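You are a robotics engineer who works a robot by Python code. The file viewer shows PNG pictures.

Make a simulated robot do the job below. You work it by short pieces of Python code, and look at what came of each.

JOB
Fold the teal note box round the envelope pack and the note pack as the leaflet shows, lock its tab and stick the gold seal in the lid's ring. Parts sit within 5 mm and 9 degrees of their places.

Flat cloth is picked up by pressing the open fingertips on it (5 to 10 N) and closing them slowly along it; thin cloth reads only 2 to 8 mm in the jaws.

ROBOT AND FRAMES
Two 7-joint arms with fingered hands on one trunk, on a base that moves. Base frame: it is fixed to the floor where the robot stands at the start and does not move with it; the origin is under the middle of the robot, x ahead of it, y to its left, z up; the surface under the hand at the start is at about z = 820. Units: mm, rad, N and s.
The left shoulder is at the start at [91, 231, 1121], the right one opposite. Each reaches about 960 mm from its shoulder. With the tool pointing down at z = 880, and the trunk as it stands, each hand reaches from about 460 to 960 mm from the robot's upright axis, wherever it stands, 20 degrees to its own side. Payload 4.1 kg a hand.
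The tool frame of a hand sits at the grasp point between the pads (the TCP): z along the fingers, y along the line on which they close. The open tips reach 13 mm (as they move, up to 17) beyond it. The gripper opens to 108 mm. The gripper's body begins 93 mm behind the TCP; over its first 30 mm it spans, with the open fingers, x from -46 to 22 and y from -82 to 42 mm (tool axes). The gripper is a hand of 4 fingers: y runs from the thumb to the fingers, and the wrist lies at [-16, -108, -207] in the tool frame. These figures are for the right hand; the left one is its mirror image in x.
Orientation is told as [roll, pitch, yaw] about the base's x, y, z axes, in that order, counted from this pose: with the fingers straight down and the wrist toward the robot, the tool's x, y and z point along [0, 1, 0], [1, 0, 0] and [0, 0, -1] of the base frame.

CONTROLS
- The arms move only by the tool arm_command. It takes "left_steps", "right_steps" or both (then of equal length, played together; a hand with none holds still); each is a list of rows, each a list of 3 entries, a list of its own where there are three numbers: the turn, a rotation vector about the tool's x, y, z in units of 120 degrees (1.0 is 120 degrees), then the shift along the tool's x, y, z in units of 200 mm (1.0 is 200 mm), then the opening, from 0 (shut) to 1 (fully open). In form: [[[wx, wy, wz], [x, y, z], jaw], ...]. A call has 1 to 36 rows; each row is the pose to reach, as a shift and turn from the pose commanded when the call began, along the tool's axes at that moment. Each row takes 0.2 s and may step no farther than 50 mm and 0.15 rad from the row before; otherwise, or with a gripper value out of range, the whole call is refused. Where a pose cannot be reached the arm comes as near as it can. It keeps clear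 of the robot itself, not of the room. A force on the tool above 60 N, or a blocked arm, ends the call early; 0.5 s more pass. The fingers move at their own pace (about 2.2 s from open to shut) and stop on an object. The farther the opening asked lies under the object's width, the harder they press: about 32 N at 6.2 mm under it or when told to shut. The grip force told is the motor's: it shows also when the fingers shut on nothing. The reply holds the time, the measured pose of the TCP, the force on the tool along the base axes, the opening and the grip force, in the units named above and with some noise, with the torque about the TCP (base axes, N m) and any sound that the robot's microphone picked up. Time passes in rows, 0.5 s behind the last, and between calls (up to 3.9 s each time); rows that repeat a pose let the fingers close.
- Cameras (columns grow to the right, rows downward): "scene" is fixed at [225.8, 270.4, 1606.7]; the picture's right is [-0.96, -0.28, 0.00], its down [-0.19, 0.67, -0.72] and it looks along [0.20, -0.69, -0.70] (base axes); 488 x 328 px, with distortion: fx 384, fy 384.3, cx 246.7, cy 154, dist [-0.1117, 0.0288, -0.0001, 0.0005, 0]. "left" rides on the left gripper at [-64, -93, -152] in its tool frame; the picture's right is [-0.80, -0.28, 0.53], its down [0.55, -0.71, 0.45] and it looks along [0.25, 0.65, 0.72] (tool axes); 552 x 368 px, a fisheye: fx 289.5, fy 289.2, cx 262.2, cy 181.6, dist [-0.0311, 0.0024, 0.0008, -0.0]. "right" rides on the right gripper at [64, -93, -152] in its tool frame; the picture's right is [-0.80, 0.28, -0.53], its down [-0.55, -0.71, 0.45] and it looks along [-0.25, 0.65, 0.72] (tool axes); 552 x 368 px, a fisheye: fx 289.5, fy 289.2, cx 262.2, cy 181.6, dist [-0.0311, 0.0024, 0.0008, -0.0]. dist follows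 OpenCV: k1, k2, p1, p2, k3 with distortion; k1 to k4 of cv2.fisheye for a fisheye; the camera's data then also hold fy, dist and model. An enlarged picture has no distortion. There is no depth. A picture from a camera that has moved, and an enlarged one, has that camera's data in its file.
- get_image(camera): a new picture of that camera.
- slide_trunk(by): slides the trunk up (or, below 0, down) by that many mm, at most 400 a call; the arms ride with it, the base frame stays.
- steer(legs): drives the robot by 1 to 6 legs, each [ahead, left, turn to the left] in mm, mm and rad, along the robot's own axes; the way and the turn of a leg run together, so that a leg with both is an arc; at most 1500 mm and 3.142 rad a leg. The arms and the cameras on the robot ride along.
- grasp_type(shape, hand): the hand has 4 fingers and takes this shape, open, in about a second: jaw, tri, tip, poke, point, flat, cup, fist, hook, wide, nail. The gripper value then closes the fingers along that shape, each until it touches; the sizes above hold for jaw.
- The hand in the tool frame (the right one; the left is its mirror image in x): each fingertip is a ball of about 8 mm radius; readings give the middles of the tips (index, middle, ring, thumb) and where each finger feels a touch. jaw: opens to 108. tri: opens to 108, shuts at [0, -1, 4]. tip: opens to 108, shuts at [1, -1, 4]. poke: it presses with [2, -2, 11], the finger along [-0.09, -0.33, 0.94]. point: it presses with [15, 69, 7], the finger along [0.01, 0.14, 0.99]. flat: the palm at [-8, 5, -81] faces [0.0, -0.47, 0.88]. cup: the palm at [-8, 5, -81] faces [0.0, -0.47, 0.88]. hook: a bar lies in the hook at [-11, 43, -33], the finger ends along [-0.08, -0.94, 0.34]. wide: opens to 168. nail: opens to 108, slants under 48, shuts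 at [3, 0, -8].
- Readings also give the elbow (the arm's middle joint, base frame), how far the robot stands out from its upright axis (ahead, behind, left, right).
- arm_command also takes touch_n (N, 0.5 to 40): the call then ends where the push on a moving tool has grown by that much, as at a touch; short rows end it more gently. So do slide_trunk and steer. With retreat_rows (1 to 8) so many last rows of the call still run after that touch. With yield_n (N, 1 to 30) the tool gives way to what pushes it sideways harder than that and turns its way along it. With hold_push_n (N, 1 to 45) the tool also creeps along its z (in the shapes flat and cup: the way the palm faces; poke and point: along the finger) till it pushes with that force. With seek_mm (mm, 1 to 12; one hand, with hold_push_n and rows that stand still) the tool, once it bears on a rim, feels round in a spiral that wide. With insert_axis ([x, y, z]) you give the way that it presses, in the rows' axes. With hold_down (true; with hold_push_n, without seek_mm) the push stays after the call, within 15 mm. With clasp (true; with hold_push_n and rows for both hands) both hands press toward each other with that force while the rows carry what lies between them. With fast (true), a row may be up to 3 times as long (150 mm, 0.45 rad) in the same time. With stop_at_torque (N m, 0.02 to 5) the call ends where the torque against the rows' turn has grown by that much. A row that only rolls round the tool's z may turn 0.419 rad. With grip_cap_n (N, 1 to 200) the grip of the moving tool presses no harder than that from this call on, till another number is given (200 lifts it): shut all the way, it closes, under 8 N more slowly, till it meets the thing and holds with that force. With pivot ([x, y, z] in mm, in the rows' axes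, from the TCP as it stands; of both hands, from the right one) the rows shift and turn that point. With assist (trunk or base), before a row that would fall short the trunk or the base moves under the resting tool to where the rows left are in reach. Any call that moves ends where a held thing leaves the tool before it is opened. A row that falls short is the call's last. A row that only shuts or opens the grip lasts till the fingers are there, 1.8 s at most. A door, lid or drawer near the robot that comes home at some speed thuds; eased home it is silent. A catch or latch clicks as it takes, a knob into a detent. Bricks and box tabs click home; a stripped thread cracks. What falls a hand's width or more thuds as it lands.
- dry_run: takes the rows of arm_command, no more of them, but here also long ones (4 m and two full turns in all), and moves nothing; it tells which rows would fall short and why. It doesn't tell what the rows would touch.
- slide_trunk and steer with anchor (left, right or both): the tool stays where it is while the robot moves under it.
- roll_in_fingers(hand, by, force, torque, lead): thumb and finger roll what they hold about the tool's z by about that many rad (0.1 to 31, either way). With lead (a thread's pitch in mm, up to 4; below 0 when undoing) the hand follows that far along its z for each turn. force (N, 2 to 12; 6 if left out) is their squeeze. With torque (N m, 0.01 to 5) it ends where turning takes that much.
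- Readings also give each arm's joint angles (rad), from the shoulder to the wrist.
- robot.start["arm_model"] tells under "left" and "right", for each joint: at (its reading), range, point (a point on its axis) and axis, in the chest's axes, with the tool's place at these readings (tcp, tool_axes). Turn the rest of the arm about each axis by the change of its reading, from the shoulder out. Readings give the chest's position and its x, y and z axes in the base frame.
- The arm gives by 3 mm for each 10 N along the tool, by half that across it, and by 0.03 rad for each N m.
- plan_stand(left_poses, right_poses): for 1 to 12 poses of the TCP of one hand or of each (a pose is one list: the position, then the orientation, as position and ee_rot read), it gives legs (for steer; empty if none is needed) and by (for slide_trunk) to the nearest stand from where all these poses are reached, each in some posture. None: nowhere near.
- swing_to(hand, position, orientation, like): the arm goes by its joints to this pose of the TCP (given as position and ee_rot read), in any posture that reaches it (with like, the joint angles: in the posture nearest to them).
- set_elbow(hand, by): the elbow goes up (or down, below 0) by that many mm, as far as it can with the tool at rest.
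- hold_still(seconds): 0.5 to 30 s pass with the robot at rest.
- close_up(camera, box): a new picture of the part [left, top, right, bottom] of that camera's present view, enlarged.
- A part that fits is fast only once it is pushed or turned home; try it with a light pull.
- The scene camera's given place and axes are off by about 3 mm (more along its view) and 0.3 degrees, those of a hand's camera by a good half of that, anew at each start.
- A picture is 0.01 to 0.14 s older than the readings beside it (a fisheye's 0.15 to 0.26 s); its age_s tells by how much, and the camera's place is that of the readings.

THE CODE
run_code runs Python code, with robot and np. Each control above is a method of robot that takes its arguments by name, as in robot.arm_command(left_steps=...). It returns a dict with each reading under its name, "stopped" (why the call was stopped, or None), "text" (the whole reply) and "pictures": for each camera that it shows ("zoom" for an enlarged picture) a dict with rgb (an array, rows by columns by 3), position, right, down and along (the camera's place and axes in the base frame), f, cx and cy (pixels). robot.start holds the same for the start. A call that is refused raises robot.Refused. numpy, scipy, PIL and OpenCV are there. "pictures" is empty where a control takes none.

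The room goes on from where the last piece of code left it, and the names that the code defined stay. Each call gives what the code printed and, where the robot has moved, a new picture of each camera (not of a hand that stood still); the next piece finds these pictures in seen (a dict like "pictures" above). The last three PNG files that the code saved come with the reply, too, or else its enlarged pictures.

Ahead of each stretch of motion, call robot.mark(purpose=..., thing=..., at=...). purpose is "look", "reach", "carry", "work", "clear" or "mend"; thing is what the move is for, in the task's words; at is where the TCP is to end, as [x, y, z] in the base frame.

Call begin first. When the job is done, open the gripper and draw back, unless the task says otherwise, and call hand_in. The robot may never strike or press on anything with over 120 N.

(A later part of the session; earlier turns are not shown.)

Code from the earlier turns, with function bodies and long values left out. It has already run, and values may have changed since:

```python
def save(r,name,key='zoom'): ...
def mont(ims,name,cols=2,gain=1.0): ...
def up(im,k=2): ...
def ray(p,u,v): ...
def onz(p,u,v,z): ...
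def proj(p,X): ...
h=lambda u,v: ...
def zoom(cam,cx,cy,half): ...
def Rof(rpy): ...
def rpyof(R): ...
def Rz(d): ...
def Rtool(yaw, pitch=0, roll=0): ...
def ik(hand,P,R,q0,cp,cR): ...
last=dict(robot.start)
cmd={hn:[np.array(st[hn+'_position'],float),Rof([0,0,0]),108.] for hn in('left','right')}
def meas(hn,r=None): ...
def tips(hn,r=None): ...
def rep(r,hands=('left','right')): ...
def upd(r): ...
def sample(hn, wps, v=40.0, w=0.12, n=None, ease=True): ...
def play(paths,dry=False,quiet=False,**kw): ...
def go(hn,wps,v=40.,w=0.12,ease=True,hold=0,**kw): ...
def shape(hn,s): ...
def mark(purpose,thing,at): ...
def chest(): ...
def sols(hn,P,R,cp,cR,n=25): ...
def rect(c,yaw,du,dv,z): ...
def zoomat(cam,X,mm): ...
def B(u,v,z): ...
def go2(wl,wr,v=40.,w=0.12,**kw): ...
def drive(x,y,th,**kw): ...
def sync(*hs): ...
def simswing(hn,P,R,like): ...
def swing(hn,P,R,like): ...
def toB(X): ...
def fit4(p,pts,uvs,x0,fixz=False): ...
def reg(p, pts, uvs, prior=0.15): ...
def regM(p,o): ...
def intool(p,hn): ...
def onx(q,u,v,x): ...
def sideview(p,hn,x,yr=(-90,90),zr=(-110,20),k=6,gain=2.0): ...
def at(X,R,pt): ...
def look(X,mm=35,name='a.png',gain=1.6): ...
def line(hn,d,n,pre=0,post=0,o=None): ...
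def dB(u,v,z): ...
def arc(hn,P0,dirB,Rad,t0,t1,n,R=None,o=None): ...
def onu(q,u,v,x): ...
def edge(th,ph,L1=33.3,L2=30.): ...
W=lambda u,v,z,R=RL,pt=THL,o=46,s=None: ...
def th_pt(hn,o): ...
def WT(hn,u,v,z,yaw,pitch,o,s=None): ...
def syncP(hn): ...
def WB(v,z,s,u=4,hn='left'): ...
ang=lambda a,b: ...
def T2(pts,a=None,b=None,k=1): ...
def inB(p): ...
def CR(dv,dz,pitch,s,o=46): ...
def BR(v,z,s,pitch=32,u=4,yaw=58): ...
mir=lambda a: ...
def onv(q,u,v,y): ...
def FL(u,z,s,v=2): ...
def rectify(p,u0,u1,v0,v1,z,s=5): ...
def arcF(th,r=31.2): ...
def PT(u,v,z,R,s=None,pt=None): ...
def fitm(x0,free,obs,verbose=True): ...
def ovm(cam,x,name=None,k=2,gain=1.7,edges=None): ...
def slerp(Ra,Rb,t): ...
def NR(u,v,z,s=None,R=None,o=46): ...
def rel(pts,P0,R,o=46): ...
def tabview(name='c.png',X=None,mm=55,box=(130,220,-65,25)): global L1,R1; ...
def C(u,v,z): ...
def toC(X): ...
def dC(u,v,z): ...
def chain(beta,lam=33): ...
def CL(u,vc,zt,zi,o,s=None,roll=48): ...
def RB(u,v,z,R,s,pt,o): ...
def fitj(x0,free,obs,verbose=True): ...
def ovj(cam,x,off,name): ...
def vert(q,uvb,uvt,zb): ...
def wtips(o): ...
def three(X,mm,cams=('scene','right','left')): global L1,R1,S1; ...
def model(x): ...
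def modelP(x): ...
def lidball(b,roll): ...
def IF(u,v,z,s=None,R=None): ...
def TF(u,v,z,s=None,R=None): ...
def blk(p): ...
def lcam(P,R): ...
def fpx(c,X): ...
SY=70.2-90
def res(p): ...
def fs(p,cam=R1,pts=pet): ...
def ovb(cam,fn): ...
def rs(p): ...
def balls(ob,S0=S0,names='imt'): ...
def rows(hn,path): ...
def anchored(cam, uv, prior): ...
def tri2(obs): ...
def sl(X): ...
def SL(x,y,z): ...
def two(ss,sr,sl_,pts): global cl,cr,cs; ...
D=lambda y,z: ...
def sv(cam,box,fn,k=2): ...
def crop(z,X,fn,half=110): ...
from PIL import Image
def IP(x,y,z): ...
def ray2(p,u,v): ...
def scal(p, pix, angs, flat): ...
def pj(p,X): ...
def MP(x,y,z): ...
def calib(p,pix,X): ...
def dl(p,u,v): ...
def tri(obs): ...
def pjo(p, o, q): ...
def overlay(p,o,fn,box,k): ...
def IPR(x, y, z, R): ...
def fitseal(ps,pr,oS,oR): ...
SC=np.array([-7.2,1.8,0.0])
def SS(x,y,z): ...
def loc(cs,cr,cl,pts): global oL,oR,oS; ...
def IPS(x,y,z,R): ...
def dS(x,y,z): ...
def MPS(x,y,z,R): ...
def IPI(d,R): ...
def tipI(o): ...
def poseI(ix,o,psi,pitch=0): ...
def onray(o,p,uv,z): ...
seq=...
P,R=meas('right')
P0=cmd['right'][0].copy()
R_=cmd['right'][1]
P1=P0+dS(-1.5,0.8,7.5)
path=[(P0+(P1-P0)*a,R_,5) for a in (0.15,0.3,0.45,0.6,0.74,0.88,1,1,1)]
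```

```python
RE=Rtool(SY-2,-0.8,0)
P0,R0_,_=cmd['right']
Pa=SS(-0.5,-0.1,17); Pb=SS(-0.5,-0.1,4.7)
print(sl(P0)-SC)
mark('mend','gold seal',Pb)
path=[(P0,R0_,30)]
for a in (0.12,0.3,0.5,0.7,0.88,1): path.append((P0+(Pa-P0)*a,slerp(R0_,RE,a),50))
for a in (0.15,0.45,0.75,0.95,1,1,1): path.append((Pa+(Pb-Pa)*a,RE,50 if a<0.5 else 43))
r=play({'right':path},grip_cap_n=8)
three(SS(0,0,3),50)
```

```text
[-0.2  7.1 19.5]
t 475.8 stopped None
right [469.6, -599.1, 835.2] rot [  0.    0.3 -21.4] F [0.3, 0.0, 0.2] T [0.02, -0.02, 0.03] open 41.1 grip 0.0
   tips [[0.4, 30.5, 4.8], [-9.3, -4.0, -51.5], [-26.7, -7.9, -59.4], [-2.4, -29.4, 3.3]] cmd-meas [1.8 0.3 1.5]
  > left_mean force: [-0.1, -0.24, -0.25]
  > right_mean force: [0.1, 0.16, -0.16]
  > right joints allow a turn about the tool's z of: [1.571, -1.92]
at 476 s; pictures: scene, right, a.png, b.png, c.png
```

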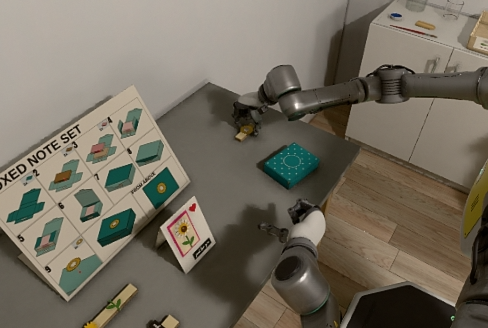

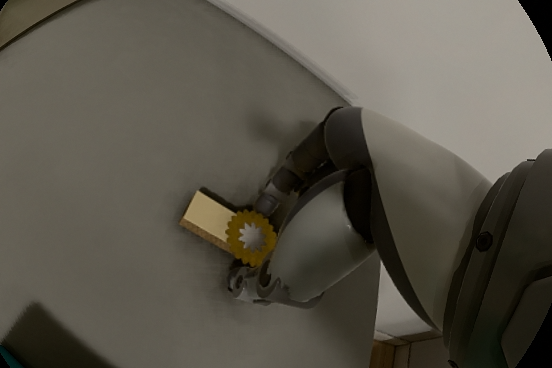

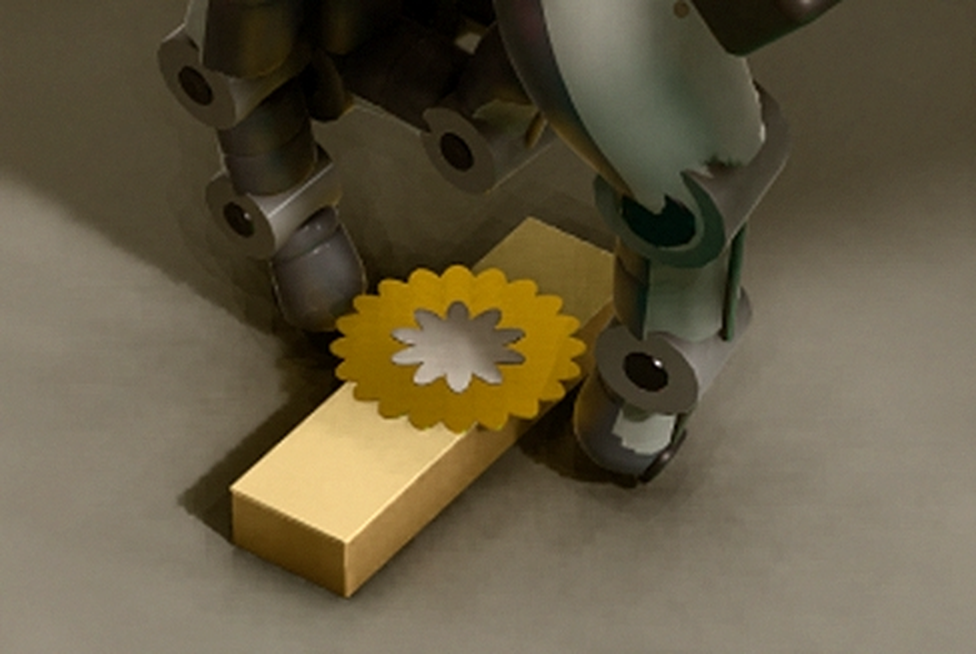

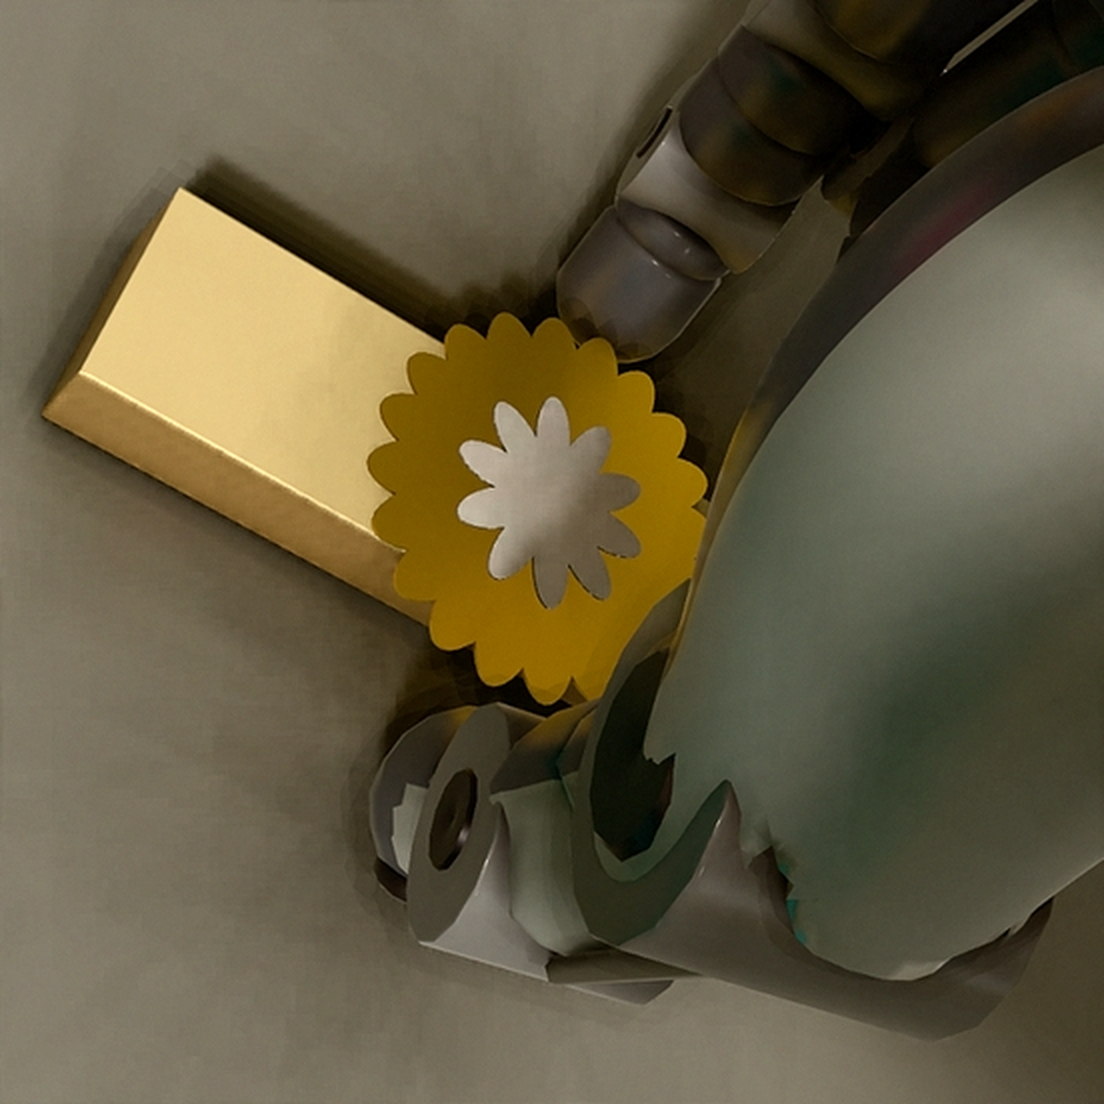

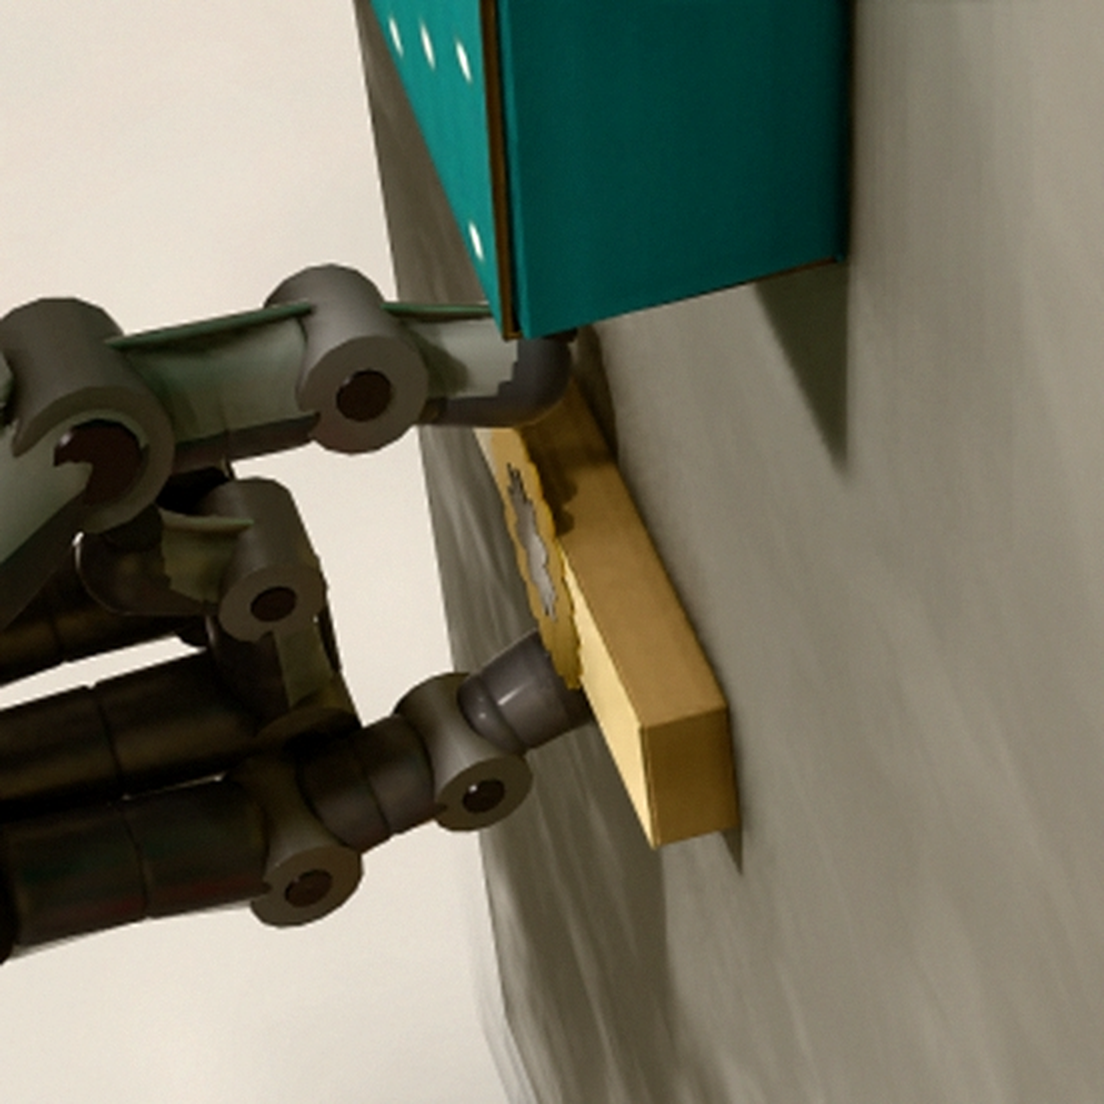

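```python
P0=cmd['right'][0].copy(); P=P0+np.array([1.0,0,2.0])
mark('reach','gold seal',P)
r=play({'right':[(P0+(P-P0)*a,RE,43) for a in (0.6,1,1,1)]})
```

```text
t 476.7 stopped None
right [470.9, -598.4, 836.7] rot [  0.    0.3 -21.3] F [0.2, 0.3, 0.1] T [-0.02, -0.03, -0.02] open 41.1 grip 0.1
   tips [[0.4, 30.5, 4.8], [-9.3, -4.0, -51.5], [-26.7, -7.9, -59.4], [-2.4, -29.4, 3.3]] cmd-meas [ 1.5 -0.4  2. ]
  > left_mean force: [0.12, -0.35, 0.0]
  > right_mean force: [-0.22, 0.14, -0.57]
  > right joints allow a turn about the tool's z of: [1.571, -1.92]
at 477 s; pictures: scene
```

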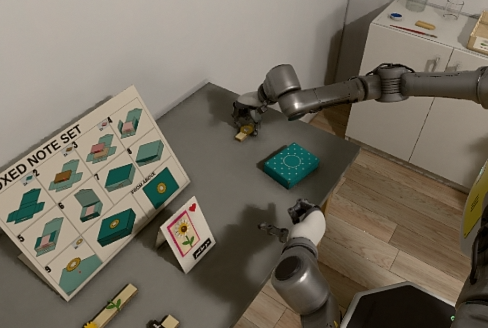

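```python
P0=cmd['right'][0].copy(); P=P0+np.array([0.5,-0.3,1.4]); P2=P+np.array([0,0,-2.5])
mark('reach','gold seal',P2)
path=[(P,RE,43)]*3+[(P,RE,29),(P+(P2-P)*0.5,RE,29),(P2,RE,29),(P2,RE,29),(P2,RE,29)]
r=play({'right':path},grip_cap_n=8)
three(SS(0,0,3),50)
```

```text
t 479.2 stopped None
right [471.9, -599.4, 836.1] rot [  0.    0.3 -21.3] F [0.3, 1.0, 3.4] T [0.01, 0.04, 0.01] open 34.9 grip 8.1
   tips [[-0.3, 25.2, 3.5], [-8.5, -2.5, -63.5], [-27.5, -4.9, -71.7], [-1.8, -24.4, 2.1]] cmd-meas [1.  0.3 1.5]
  > left_mean force: [-0.09, 0.15, -0.38]
  > right_mean force: [-0.55, 0.42, 3.69]
  > right_touch: [[0.3, 20.0, 4.8], -, -, [-1.0, -18.8, 4.9]]
  > right joints allow a turn about the tool's z of: [1.571, -1.92]
at 479 s; pictures: scene, right, a.png, b.png, c.png
```

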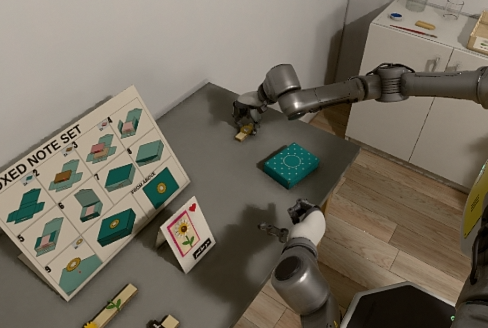

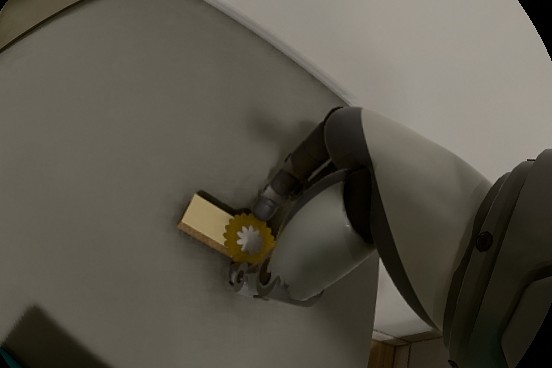

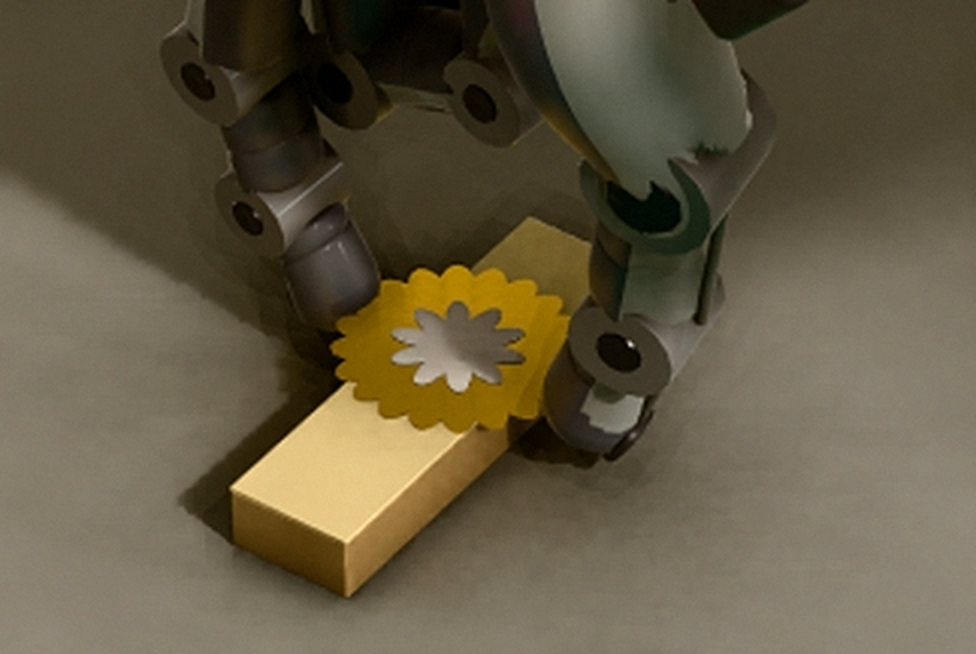

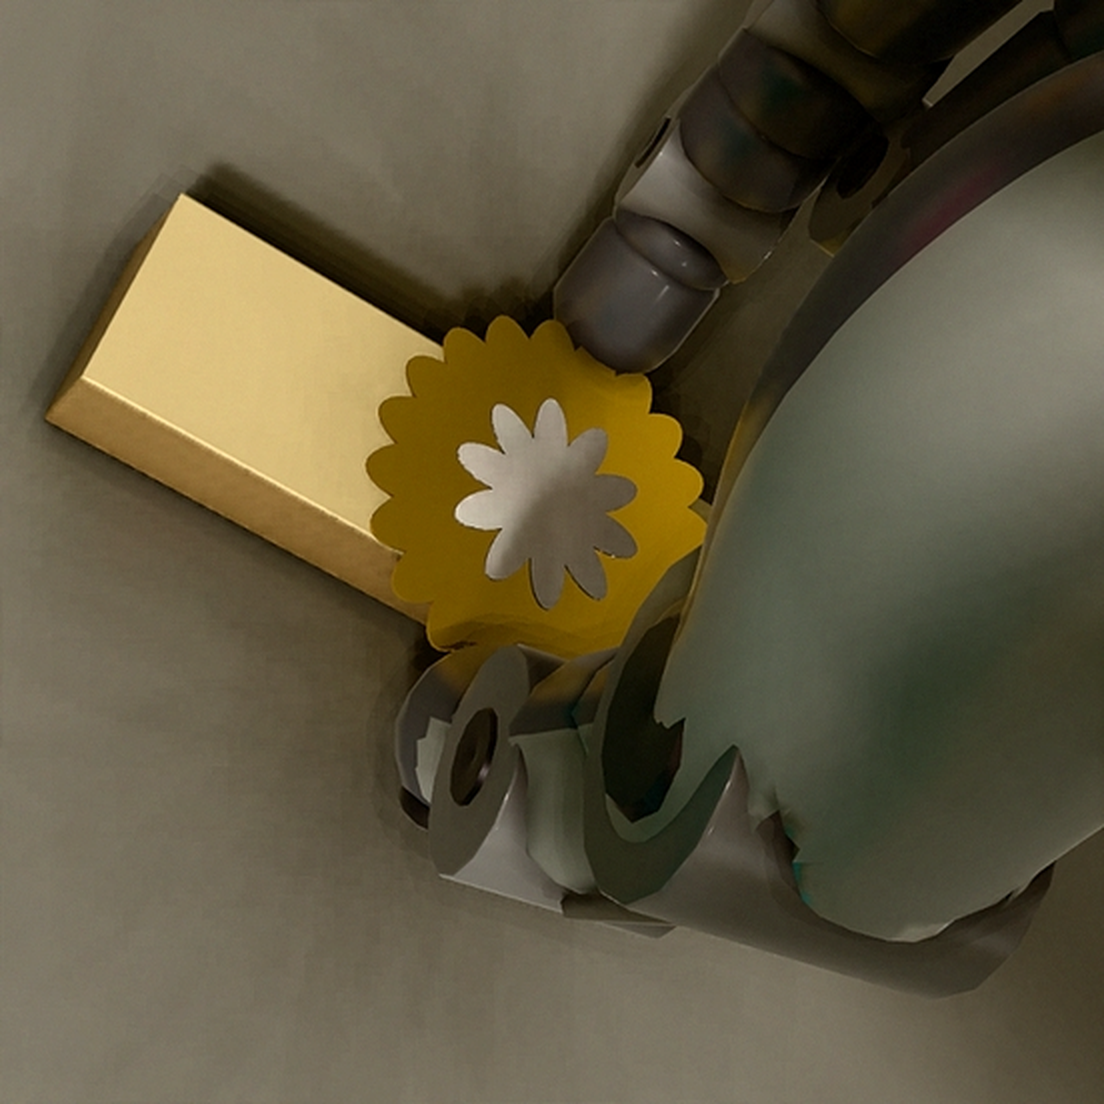

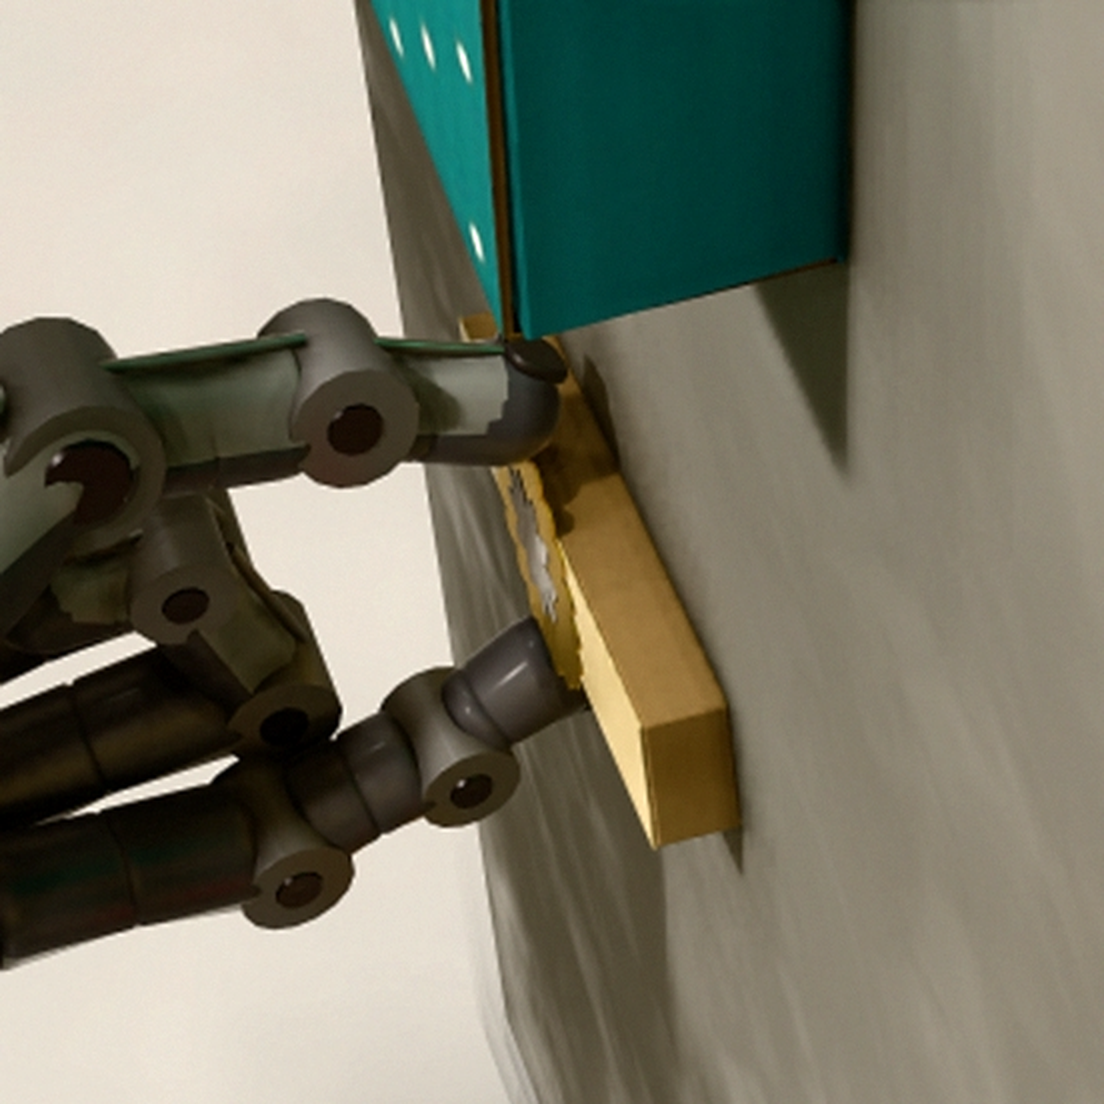

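```python
P0,R0_,_=cmd['right']; R1_=Rtool(SY-9,-0.8,0)
mark('work','gold seal',P0)
r=play({'right':[(P0,slerp(R0_,R1_,a),29) for a in (0.2,0.4,0.6,0.8,1,1,1,1)]})
three(SS(0,0,3),50)
```

```text
t 481.0 stopped None
right [472.7, -601.0, 836.8] rot [  0.1   0.6 -28.4] F [-2.4, 0.1, 2.9] T [0.07, 0.1, 0.09] open 35.2 grip 7.8
   tips [[1.6, 23.3, 4.4], [-8.5, -2.5, -63.5], [-26.9, -3.8, -71.0], [-1.8, -25.9, 3.1]] cmd-meas [0.2 1.9 0.8]
  > left_mean force: [0.11, 0.11, 0.02]
  > right_mean force: [-1.68, -0.07, 3.26]
  > right_touch: [[1.5, 19.3, 3.8], -, -, [-1.0, -20.7, 5.4]]
  > right joints allow a turn about the tool's z of: [1.396, -2.094]
at 481 s; pictures: scene, right, a.png, b.png, c.png
```

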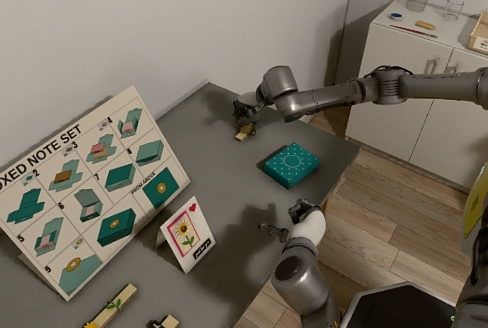

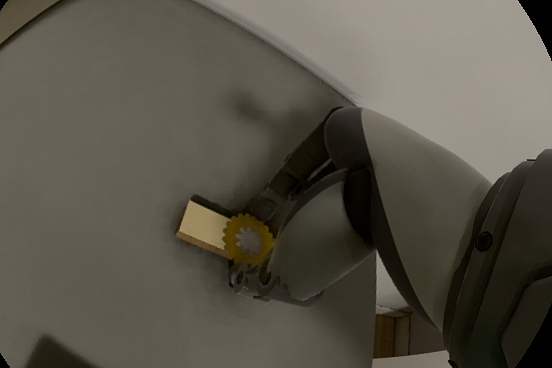

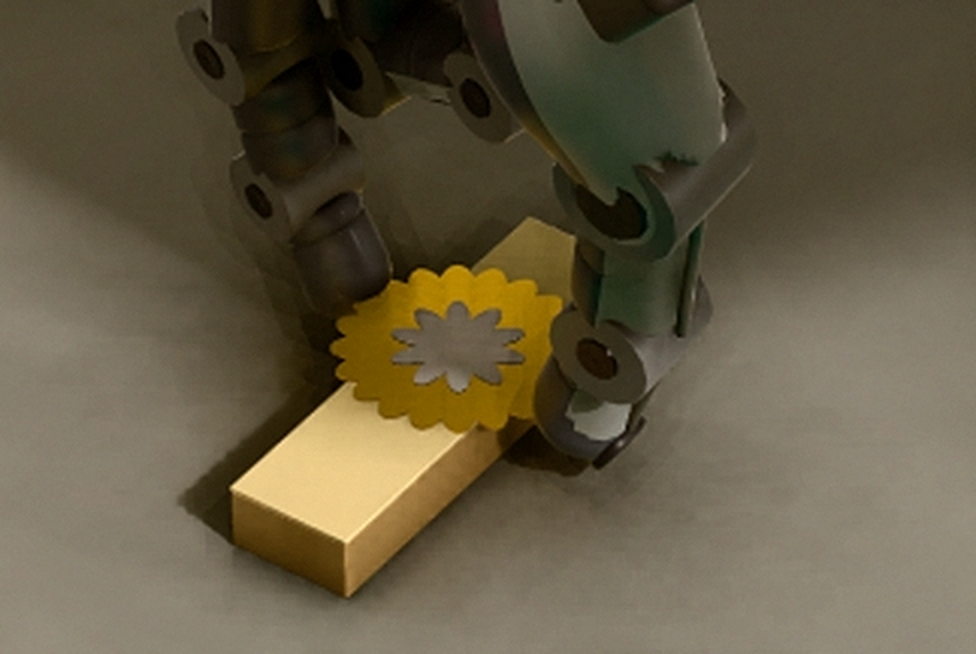

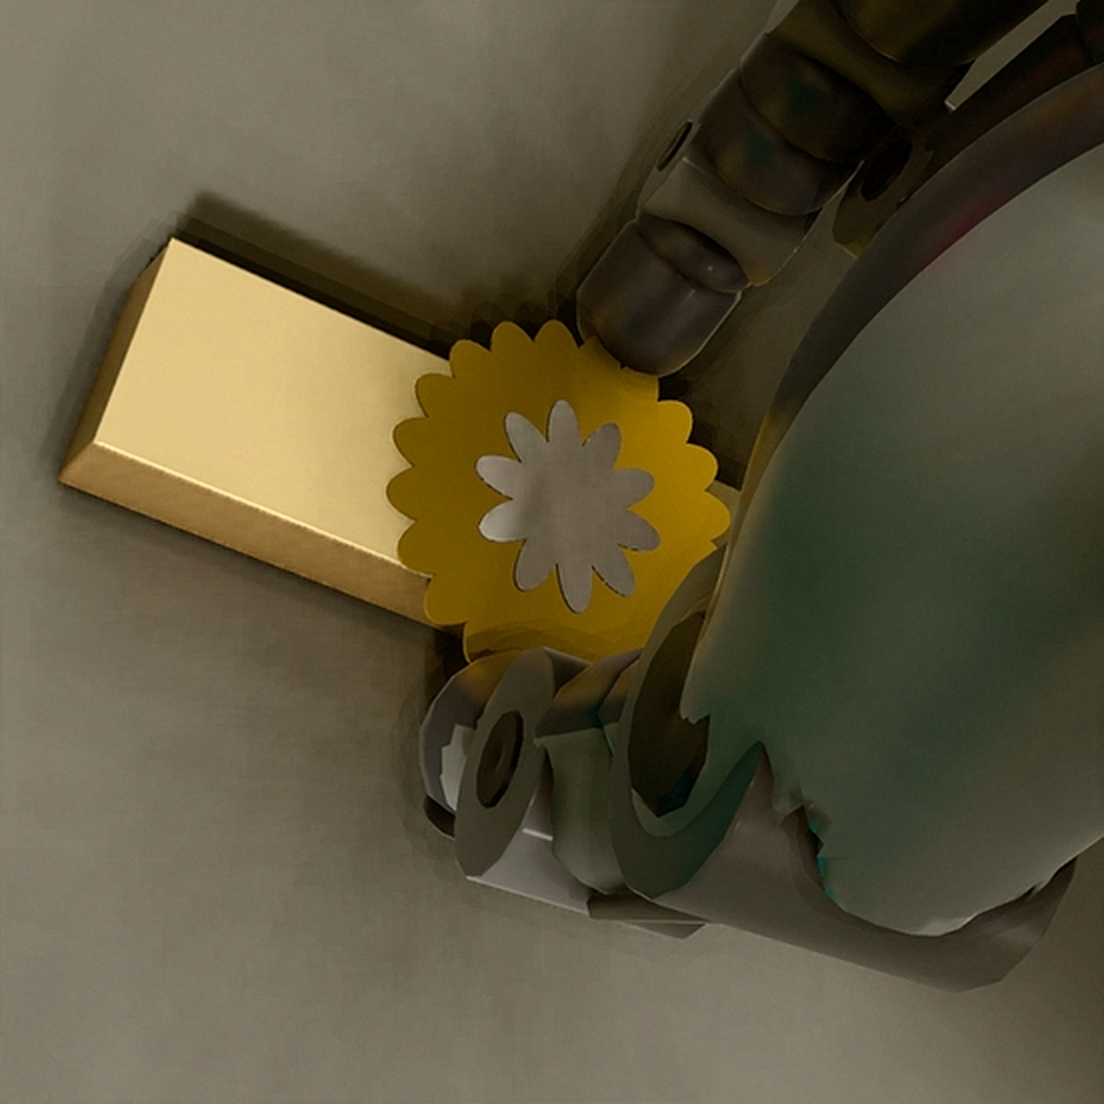

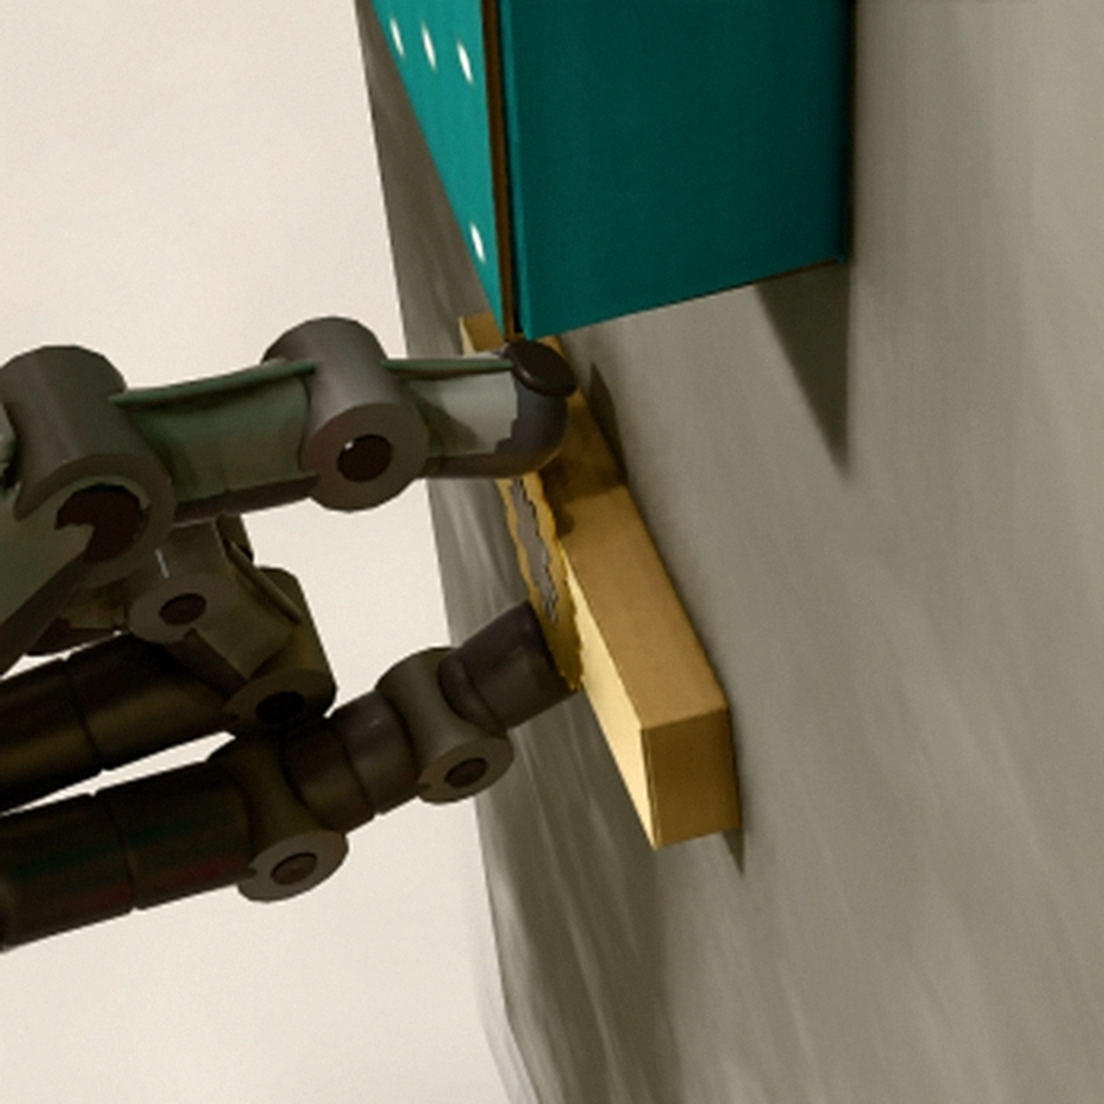

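```python
import os
f=sorted(os.listdir('pics')); print(len(f)); print(f[:20]); print(f[-40:])
```

```text
3224
['000_left.json', '000_left.png', '000_right.json', '000_right.png', '000_scene.json', '000_scene.png', '001_left.json', '001_left.png', '001_right.json', '001_right.png', '001_scene.json', '001_scene.png', '002_zoom.json', '002_zoom.png', '003_zoom.json', '003_zoom.png', '004_zoom.json', '004_zoom.png', '005_zoom.json', '005_zoom.png']
['980_left.json', '980_left.png', '981_zoom.json', '981_zoom.png', '982_left.json', '982_left.png', '982_right.json', '982_right.png', '982_scene.json', '982_scene.png', '983_scene.json', '983_scene.png', '984_zoom.json', '984_zoom.png', '985_right.json', '985_right.png', '986_zoom.json', '986_zoom.png', '987_left.json', '987_left.png', '988_zoom.json', '988_zoom.png', '990_left.json', '990_left.png', '990_right.json', '990_right.png', '990_scene.json', '990_scene.png', '991_scene.json', '991_scene.png', '995_scene.json', '995_scene.png', '996_zoom.json', '996_zoom.png', '997_right.json', '997_right.png', '998_zoom.json', '998_zoom.png', '999_left.json', '999_left.png']
at 481 s; pictures: none, as the robot has not moved
```

```python
import json
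names=sorted([x[:-5] for x in f if x.endswith('.json')],key=lambda s:(int(s.split('_')[0]),s))
print(len(names),names[-1]); print(json.load(open('pics/'+names[-1]+'.json')))
for n in names[-190:]:
    j=json.load(open('pics/'+n+'.json'))
    print(n,np.round(j.get('position',[0,0,0]),0).tolist(),j.get('time_s',''),end=' | ')
```

```text
1612 1475_scene
{'position': [225.8, 270.4, 1606.7], 'right': [-0.9612, -0.2759, 0.0], 'down': [-0.1928, 0.6716, -0.7154], 'along': [0.1974, -0.6876, -0.6987], 'f': 384.0, 'cx': 246.7, 'cy': 154.0, 'fy': 384.3, 'dist': [-0.1117, 0.0288, -0.0001, 0.0005, 0], 'model': 'radial', 'age_s': 0.04}
1308_scene [226.0, 270.0, 1607.0]  | 1309_zoom [226.0, 270.0, 1607.0]  | 1310_right [378.0, -529.0, 994.0]  | 1311_zoom [378.0, -529.0, 994.0]  | 1312_left [216.0, -71.0, 920.0]  | 1313_zoom [216.0, -71.0, 920.0]  | 1314_left [216.0, -71.0, 920.0]  | 1314_right [378.0, -529.0, 994.0]  | 1314_scene [226.0, 270.0, 1607.0]  | 1316_scene [226.0, 270.0, 1607.0]  | 1317_zoom [226.0, 270.0, 1607.0]  | 1318_right [388.0, -531.0, 1002.0]  | 1319_zoom [388.0, -531.0, 1002.0]  | 1320_left [216.0, -71.0, 920.0]  | 1321_zoom [216.0, -71.0, 920.0]  | 1322_left [216.0, -71.0, 920.0]  | 1322_right [388.0, -531.0, 1002.0]  | 1322_scene [226.0, 270.0, 1607.0]  | 1323_scene [226.0, 270.0, 1607.0]  | 1324_zoom [226.0, 270.0, 1607.0]  | 1325_right [388.0, -531.0, 1002.0]  | 1326_zoom [388.0, -531.0, 1002.0]  | 1327_left [216.0, -71.0, 920.0]  | 1328_zoom [216.0, -71.0, 920.0]  | 1330_left [216.0, -71.0, 920.0]  | 1330_right [388.0, -530.0, 1002.0]  | 1330_scene [226.0, 270.0, 1607.0]  | 1331_scene [226.0, 270.0, 1607.0]  | 1332_zoom [226.0, 270.0, 1607.0]  | 1333_right [388.0, -530.0, 1002.0]  | 1334_zoom [388.0, -530.0, 1002.0]  | 1335_left [216.0, -71.0, 920.0]  | 1336_zoom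 [216.0, -71.0, 920.0]  | 1338_scene [226.0, 270.0, 1607.0]  | 1339_zoom [226.0, 270.0, 1607.0]  | 1340_right [395.0, -531.0, 1002.0]  | 1341_zoom [395.0, -531.0, 1002.0]  | 1342_left [216.0, -71.0, 920.0]  | 1343_zoom [216.0, -71.0, 920.0]  | 1344_left [216.0, -71.0, 920.0]  | 1344_right [395.0, -531.0, 1002.0]  | 1344_scene [226.0, 270.0, 1607.0]  | 1346_scene [226.0, 270.0, 1607.0]  | 1347_zoom [226.0, 270.0, 1607.0]  | 1348_right [395.0, -530.0, 1003.0]  | 1349_zoom [395.0, -530.0, 1003.0]  | 1350_left [216.0, -71.0, 920.0]  | 1351_zoom [216.0, -71.0, 920.0]  | 1352_left [216.0, -71.0, 920.0]  | 1352_right [395.0, -530.0, 1003.0]  | 1352_scene [226.0, 270.0, 1607.0]  | 1354_scene [226.0, 270.0, 1607.0]  | 1355_zoom [226.0, 270.0, 1607.0]  | 1356_right [393.0, -531.0, 1005.0]  | 1357_zoom [393.0, -531.0, 1005.0]  | 1358_left [216.0, -71.0, 920.0]  | 1359_zoom [216.0, -71.0, 920.0]  | 1360_left [216.0, -71.0, 920.0]  | 1360_right [393.0, -531.0, 1005.0]  | 1360_scene [226.0, 270.0, 1607.0]  | 1361_scene [226.0, 270.0, 1607.0]  | 1362_zoom [226.0, 270.0, 1607.0]  | 1363_left [216.0, -71.0, 920.0]  | 1364_zoom [216.0, -71.0, 920.0]  | 1366_left [216.0, -71.0, 920.0]  | 1366_right [393.0, -531.0, 1005.0]  | 1366_scene [226.0, 270.0, 1607.0]  | 1368_scene [226.0, 270.0, 1607.0]  | 1369_zoom [226.0, 270.0, 1607.0]  | 1370_right [390.0, -533.0, 1006.0]  | 1371_zoom [390.0, -533.0, 1006.0]  | 1372_left [216.0, -70.0, 920.0]  | 1373_zoom [216.0, -70.0, 920.0]  | 1374_left [216.0, -70.0, 920.0]  | 1374_right [390.0, -533.0, 1006.0]  | 1374_scene [226.0, 270.0, 1607.0]  | 1377_scene [226.0, 270.0, 1607.0]  | 1378_zoom [226.0, 270.0, 1607.0]  | 1379_right [410.0, -508.0, 1000.0]  | 1380_zoom [410.0, -508.0, 1000.0]  | 1381_left [216.0, -71.0, 920.0]  | 1382_zoom [216.0, -71.0, 920.0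]  | 1383_left [216.0, -71.0, 920.0]  | 1383_right [410.0, -508.0, 1000.0]  | 1383_scene [226.0, 270.0, 1607.0]  | 1385_scene [226.0, 270.0, 1607.0]  | 1386_zoom [226.0, 270.0, 1607.0]  | 1387_right [408.0, -505.0, 992.0]  | 1388_zoom [408.0, -505.0, 992.0]  | 1389_left [216.0, -71.0, 920.0]  | 1390_zoom [216.0, -71.0, 920.0]  | 1391_left [216.0, -71.0, 920.0]  | 1391_right [408.0, -505.0, 992.0]  | 1391_scene [226.0, 270.0, 1607.0]  | 1393_scene [226.0, 270.0, 1607.0]  | 1394_zoom [226.0, 270.0, 1607.0]  | 1395_right [408.0, -504.0, 991.0]  | 1396_zoom [408.0, -504.0, 991.0]  | 1397_left [217.0, -72.0, 920.0]  | 1398_zoom [217.0, -72.0, 920.0]  | 1399_left [217.0, -72.0, 920.0]  | 1399_right [408.0, -504.0, 991.0]  | 1399_scene [226.0, 270.0, 1607.0]  | 1401_scene [226.0, 270.0, 1607.0]  | 1402_zoom [226.0, 270.0, 1607.0]  | 1403_right [406.0, -506.0, 995.0]  | 1404_zoom [406.0, -506.0, 995.0]  | 1405_left [217.0, -72.0, 920.0]  | 1406_zoom [217.0, -72.0, 920.0]  | 1407_left [217.0, -72.0, 920.0]  | 1407_right [406.0, -506.0, 995.0]  | 1407_scene [226.0, 270.0, 1607.0]  | 1409_left [217.0, -72.0, 920.0]  | 1409_right [406.0, -506.0, 995.0]  | 1409_scene [226.0, 270.0, 1607.0]  | 1411_scene [226.0, 270.0, 1607.0]  | 1412_zoom [226.0, 270.0, 1607.0]  | 1413_right [364.0, -567.0, 998.0]  | 1414_zoom [364.0, -567.0, 998.0]  | 1415_left [217.0, -72.0, 920.0]  | 1416_zoom [217.0, -72.0, 920.0]  | 1417_left [217.0, -72.0, 920.0]  | 1417_right [364.0, -567.0, 998.0]  | 1417_scene [226.0, 270.0, 1607.0]  | 1419_scene [226.0, 270.0, 1607.0]  | 1420_zoom [226.0, 270.0, 1607.0]  | 1421_right [360.0, -608.0, 997.0]  | 1422_zoom [360.0, -608.0, 997.0]  | 1423_left [217.0, -72.0, 920.0]  | 1424_zoom [217.0, -72.0, 920.0]  | 1425_left [217.0, -72.0, 920.0]  | 1425_right [360.0, -608.0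, 997.0]  | 1425_scene [226.0, 270.0, 1607.0]  | 1427_scene [226.0, 270.0, 1607.0]  | 1428_zoom [226.0, 270.0, 1607.0]  | 1429_right [362.0, -622.0, 998.0]  | 1430_zoom [362.0, -622.0, 998.0]  | 1431_left [217.0, -72.0, 920.0]  | 1432_zoom [217.0, -72.0, 920.0]  | 1433_left [217.0, -72.0, 920.0]  | 1433_right [362.0, -622.0, 998.0]  | 1433_scene [226.0, 270.0, 1607.0]  | 1435_scene [226.0, 270.0, 1607.0]  | 1436_zoom [226.0, 270.0, 1607.0]  | 1437_right [370.0, -569.0, 1000.0]  | 1438_zoom [370.0, -569.0, 1000.0]  | 1439_left [217.0, -72.0, 920.0]  | 1440_zoom [217.0, -72.0, 920.0]  | 1441_left [217.0, -72.0, 920.0]  | 1441_right [370.0, -569.0, 1000.0]  | 1441_scene [226.0, 270.0, 1607.0]  | 1443_scene [226.0, 270.0, 1607.0]  | 1444_zoom [226.0, 270.0, 1607.0]  | 1445_right [370.0, -568.0, 1004.0]  | 1446_zoom [370.0, -568.0, 1004.0]  | 1447_left [217.0, -72.0, 920.0]  | 1448_zoom [217.0, -72.0, 920.0]  | 1449_left [217.0, -72.0, 920.0]  | 1449_right [370.0, -568.0, 1004.0]  | 1449_scene [226.0, 270.0, 1607.0]  | 1451_scene [226.0, 270.0, 1607.0]  | 1452_zoom [226.0, 270.0, 1607.0]  | 1453_right [408.0, -506.0, 990.0]  | 1454_zoom [408.0, -506.0, 990.0]  | 1455_left [217.0, -72.0, 920.0]  | 1456_zoom [217.0, -72.0, 920.0]  | 1457_left [217.0, -72.0, 920.0]  | 1457_right [408.0, -506.0, 990.0]  | 1457_scene [226.0, 270.0, 1607.0]  | 1459_left [217.0, -72.0, 920.0]  | 1459_right [408.0, -506.0, 990.0]  | 1459_scene [226.0, 270.0, 1607.0]  | 1461_scene [226.0, 270.0, 1607.0]  | 1462_zoom [226.0, 270.0, 1607.0]  | 1463_right [409.0, -507.0, 990.0]  | 1464_zoom [409.0, -507.0, 990.0]  | 1465_left [217.0, -72.0, 920.0]  | 1466_zoom [217.0, -72.0, 920.0]  | 1467_left [217.0, -72.0, 920.0]  | 1467_right [409.0, -507.0, 990.0]  | 1467_scene [226.0, 270.0, 1607.0]  | 1469_scene [226.0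, 270.0, 1607.0]  | 1470_zoom [226.0, 270.0, 1607.0]  | 1471_right [422.0, -503.0, 992.0]  | 1472_zoom [422.0, -503.0, 992.0]  | 1473_left [217.0, -72.0, 920.0]  | 1474_zoom [217.0, -72.0, 920.0]  | 1475_left [217.0, -72.0, 920.0]  | 1475_right [422.0, -503.0, 992.0]  | 1475_scene [226.0, 270.0, 1607.0]  |
at 481 s; pictures: none, as the robot has not moved
```

```python
from PIL import ImageDraw
def kind(n):
    p=json.load(open('pics/'+n+'.json'))['position']
    return 'scene' if p[2]>1500 else ('left' if p[1]>-200 else 'right')
Zs=[(int(n.split('_')[0]),kind(n),n) for n in names if n.endswith('zoom')]
def sheet(items,fn,cols=4,w=380,gain=1.75):
    rows_=(len(items)+cols-1)//cols; ims=[]
    for n in items:
        im=Image.open('pics/'+n+'.png').convert('RGB'); im=Image.fromarray(np.clip(np.array(im)*gain,0,255).astype(np.uint8)); im=im.resize((w,int(w*im.height/im.width)),Image.LANCZOS); ImageDraw.Draw(im).text((4,4),n,fill=(255,255,0)); ims.append(im)
    hh=max(i.height for i in ims); out=Image.new('RGB',(cols*w,rows_*hh))
    for i,im in enumerate(ims): out.paste(im,((i%cols)*w,(i//cols)*hh))
    out.save(fn)
sc=[n for i,k,n in Zs if k=='scene' and i<1312]
print(sc[-60:])
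sheet(sc[-20:],'s1.png'); sheet(sc[-40:-20],'s2.png')
```

```text
['863_zoom', '878_zoom', '886_zoom', '894_zoom', '902_zoom', '910_zoom', '918_zoom', '926_zoom', '934_zoom', '940_zoom', '941_zoom', '945_zoom', '953_zoom', '961_zoom', '969_zoom', '977_zoom', '984_zoom', '996_zoom', '1004_zoom', '1012_zoom', '1022_zoom', '1033_zoom', '1041_zoom', '1049_zoom', '1057_zoom', '1064_zoom', '1069_zoom', '1070_zoom', '1071_zoom', '1076_zoom', '1084_zoom', '1092_zoom', '1100_zoom', '1107_zoom', '1113_zoom', '1120_zoom', '1128_zoom', '1136_zoom', '1144_zoom', '1152_zoom', '1160_zoom', '1167_zoom', '1175_zoom', '1183_zoom', '1193_zoom', '1203_zoom', '1211_zoom', '1219_zoom', '1226_zoom', '1233_zoom', '1241_zoom', '1249_zoom', '1257_zoom', '1265_zoom', '1273_zoom', '1280_zoom', '1287_zoom', '1295_zoom', '1302_zoom', '1309_zoom']
at 481 s; pictures: s1.png, s2.png
```

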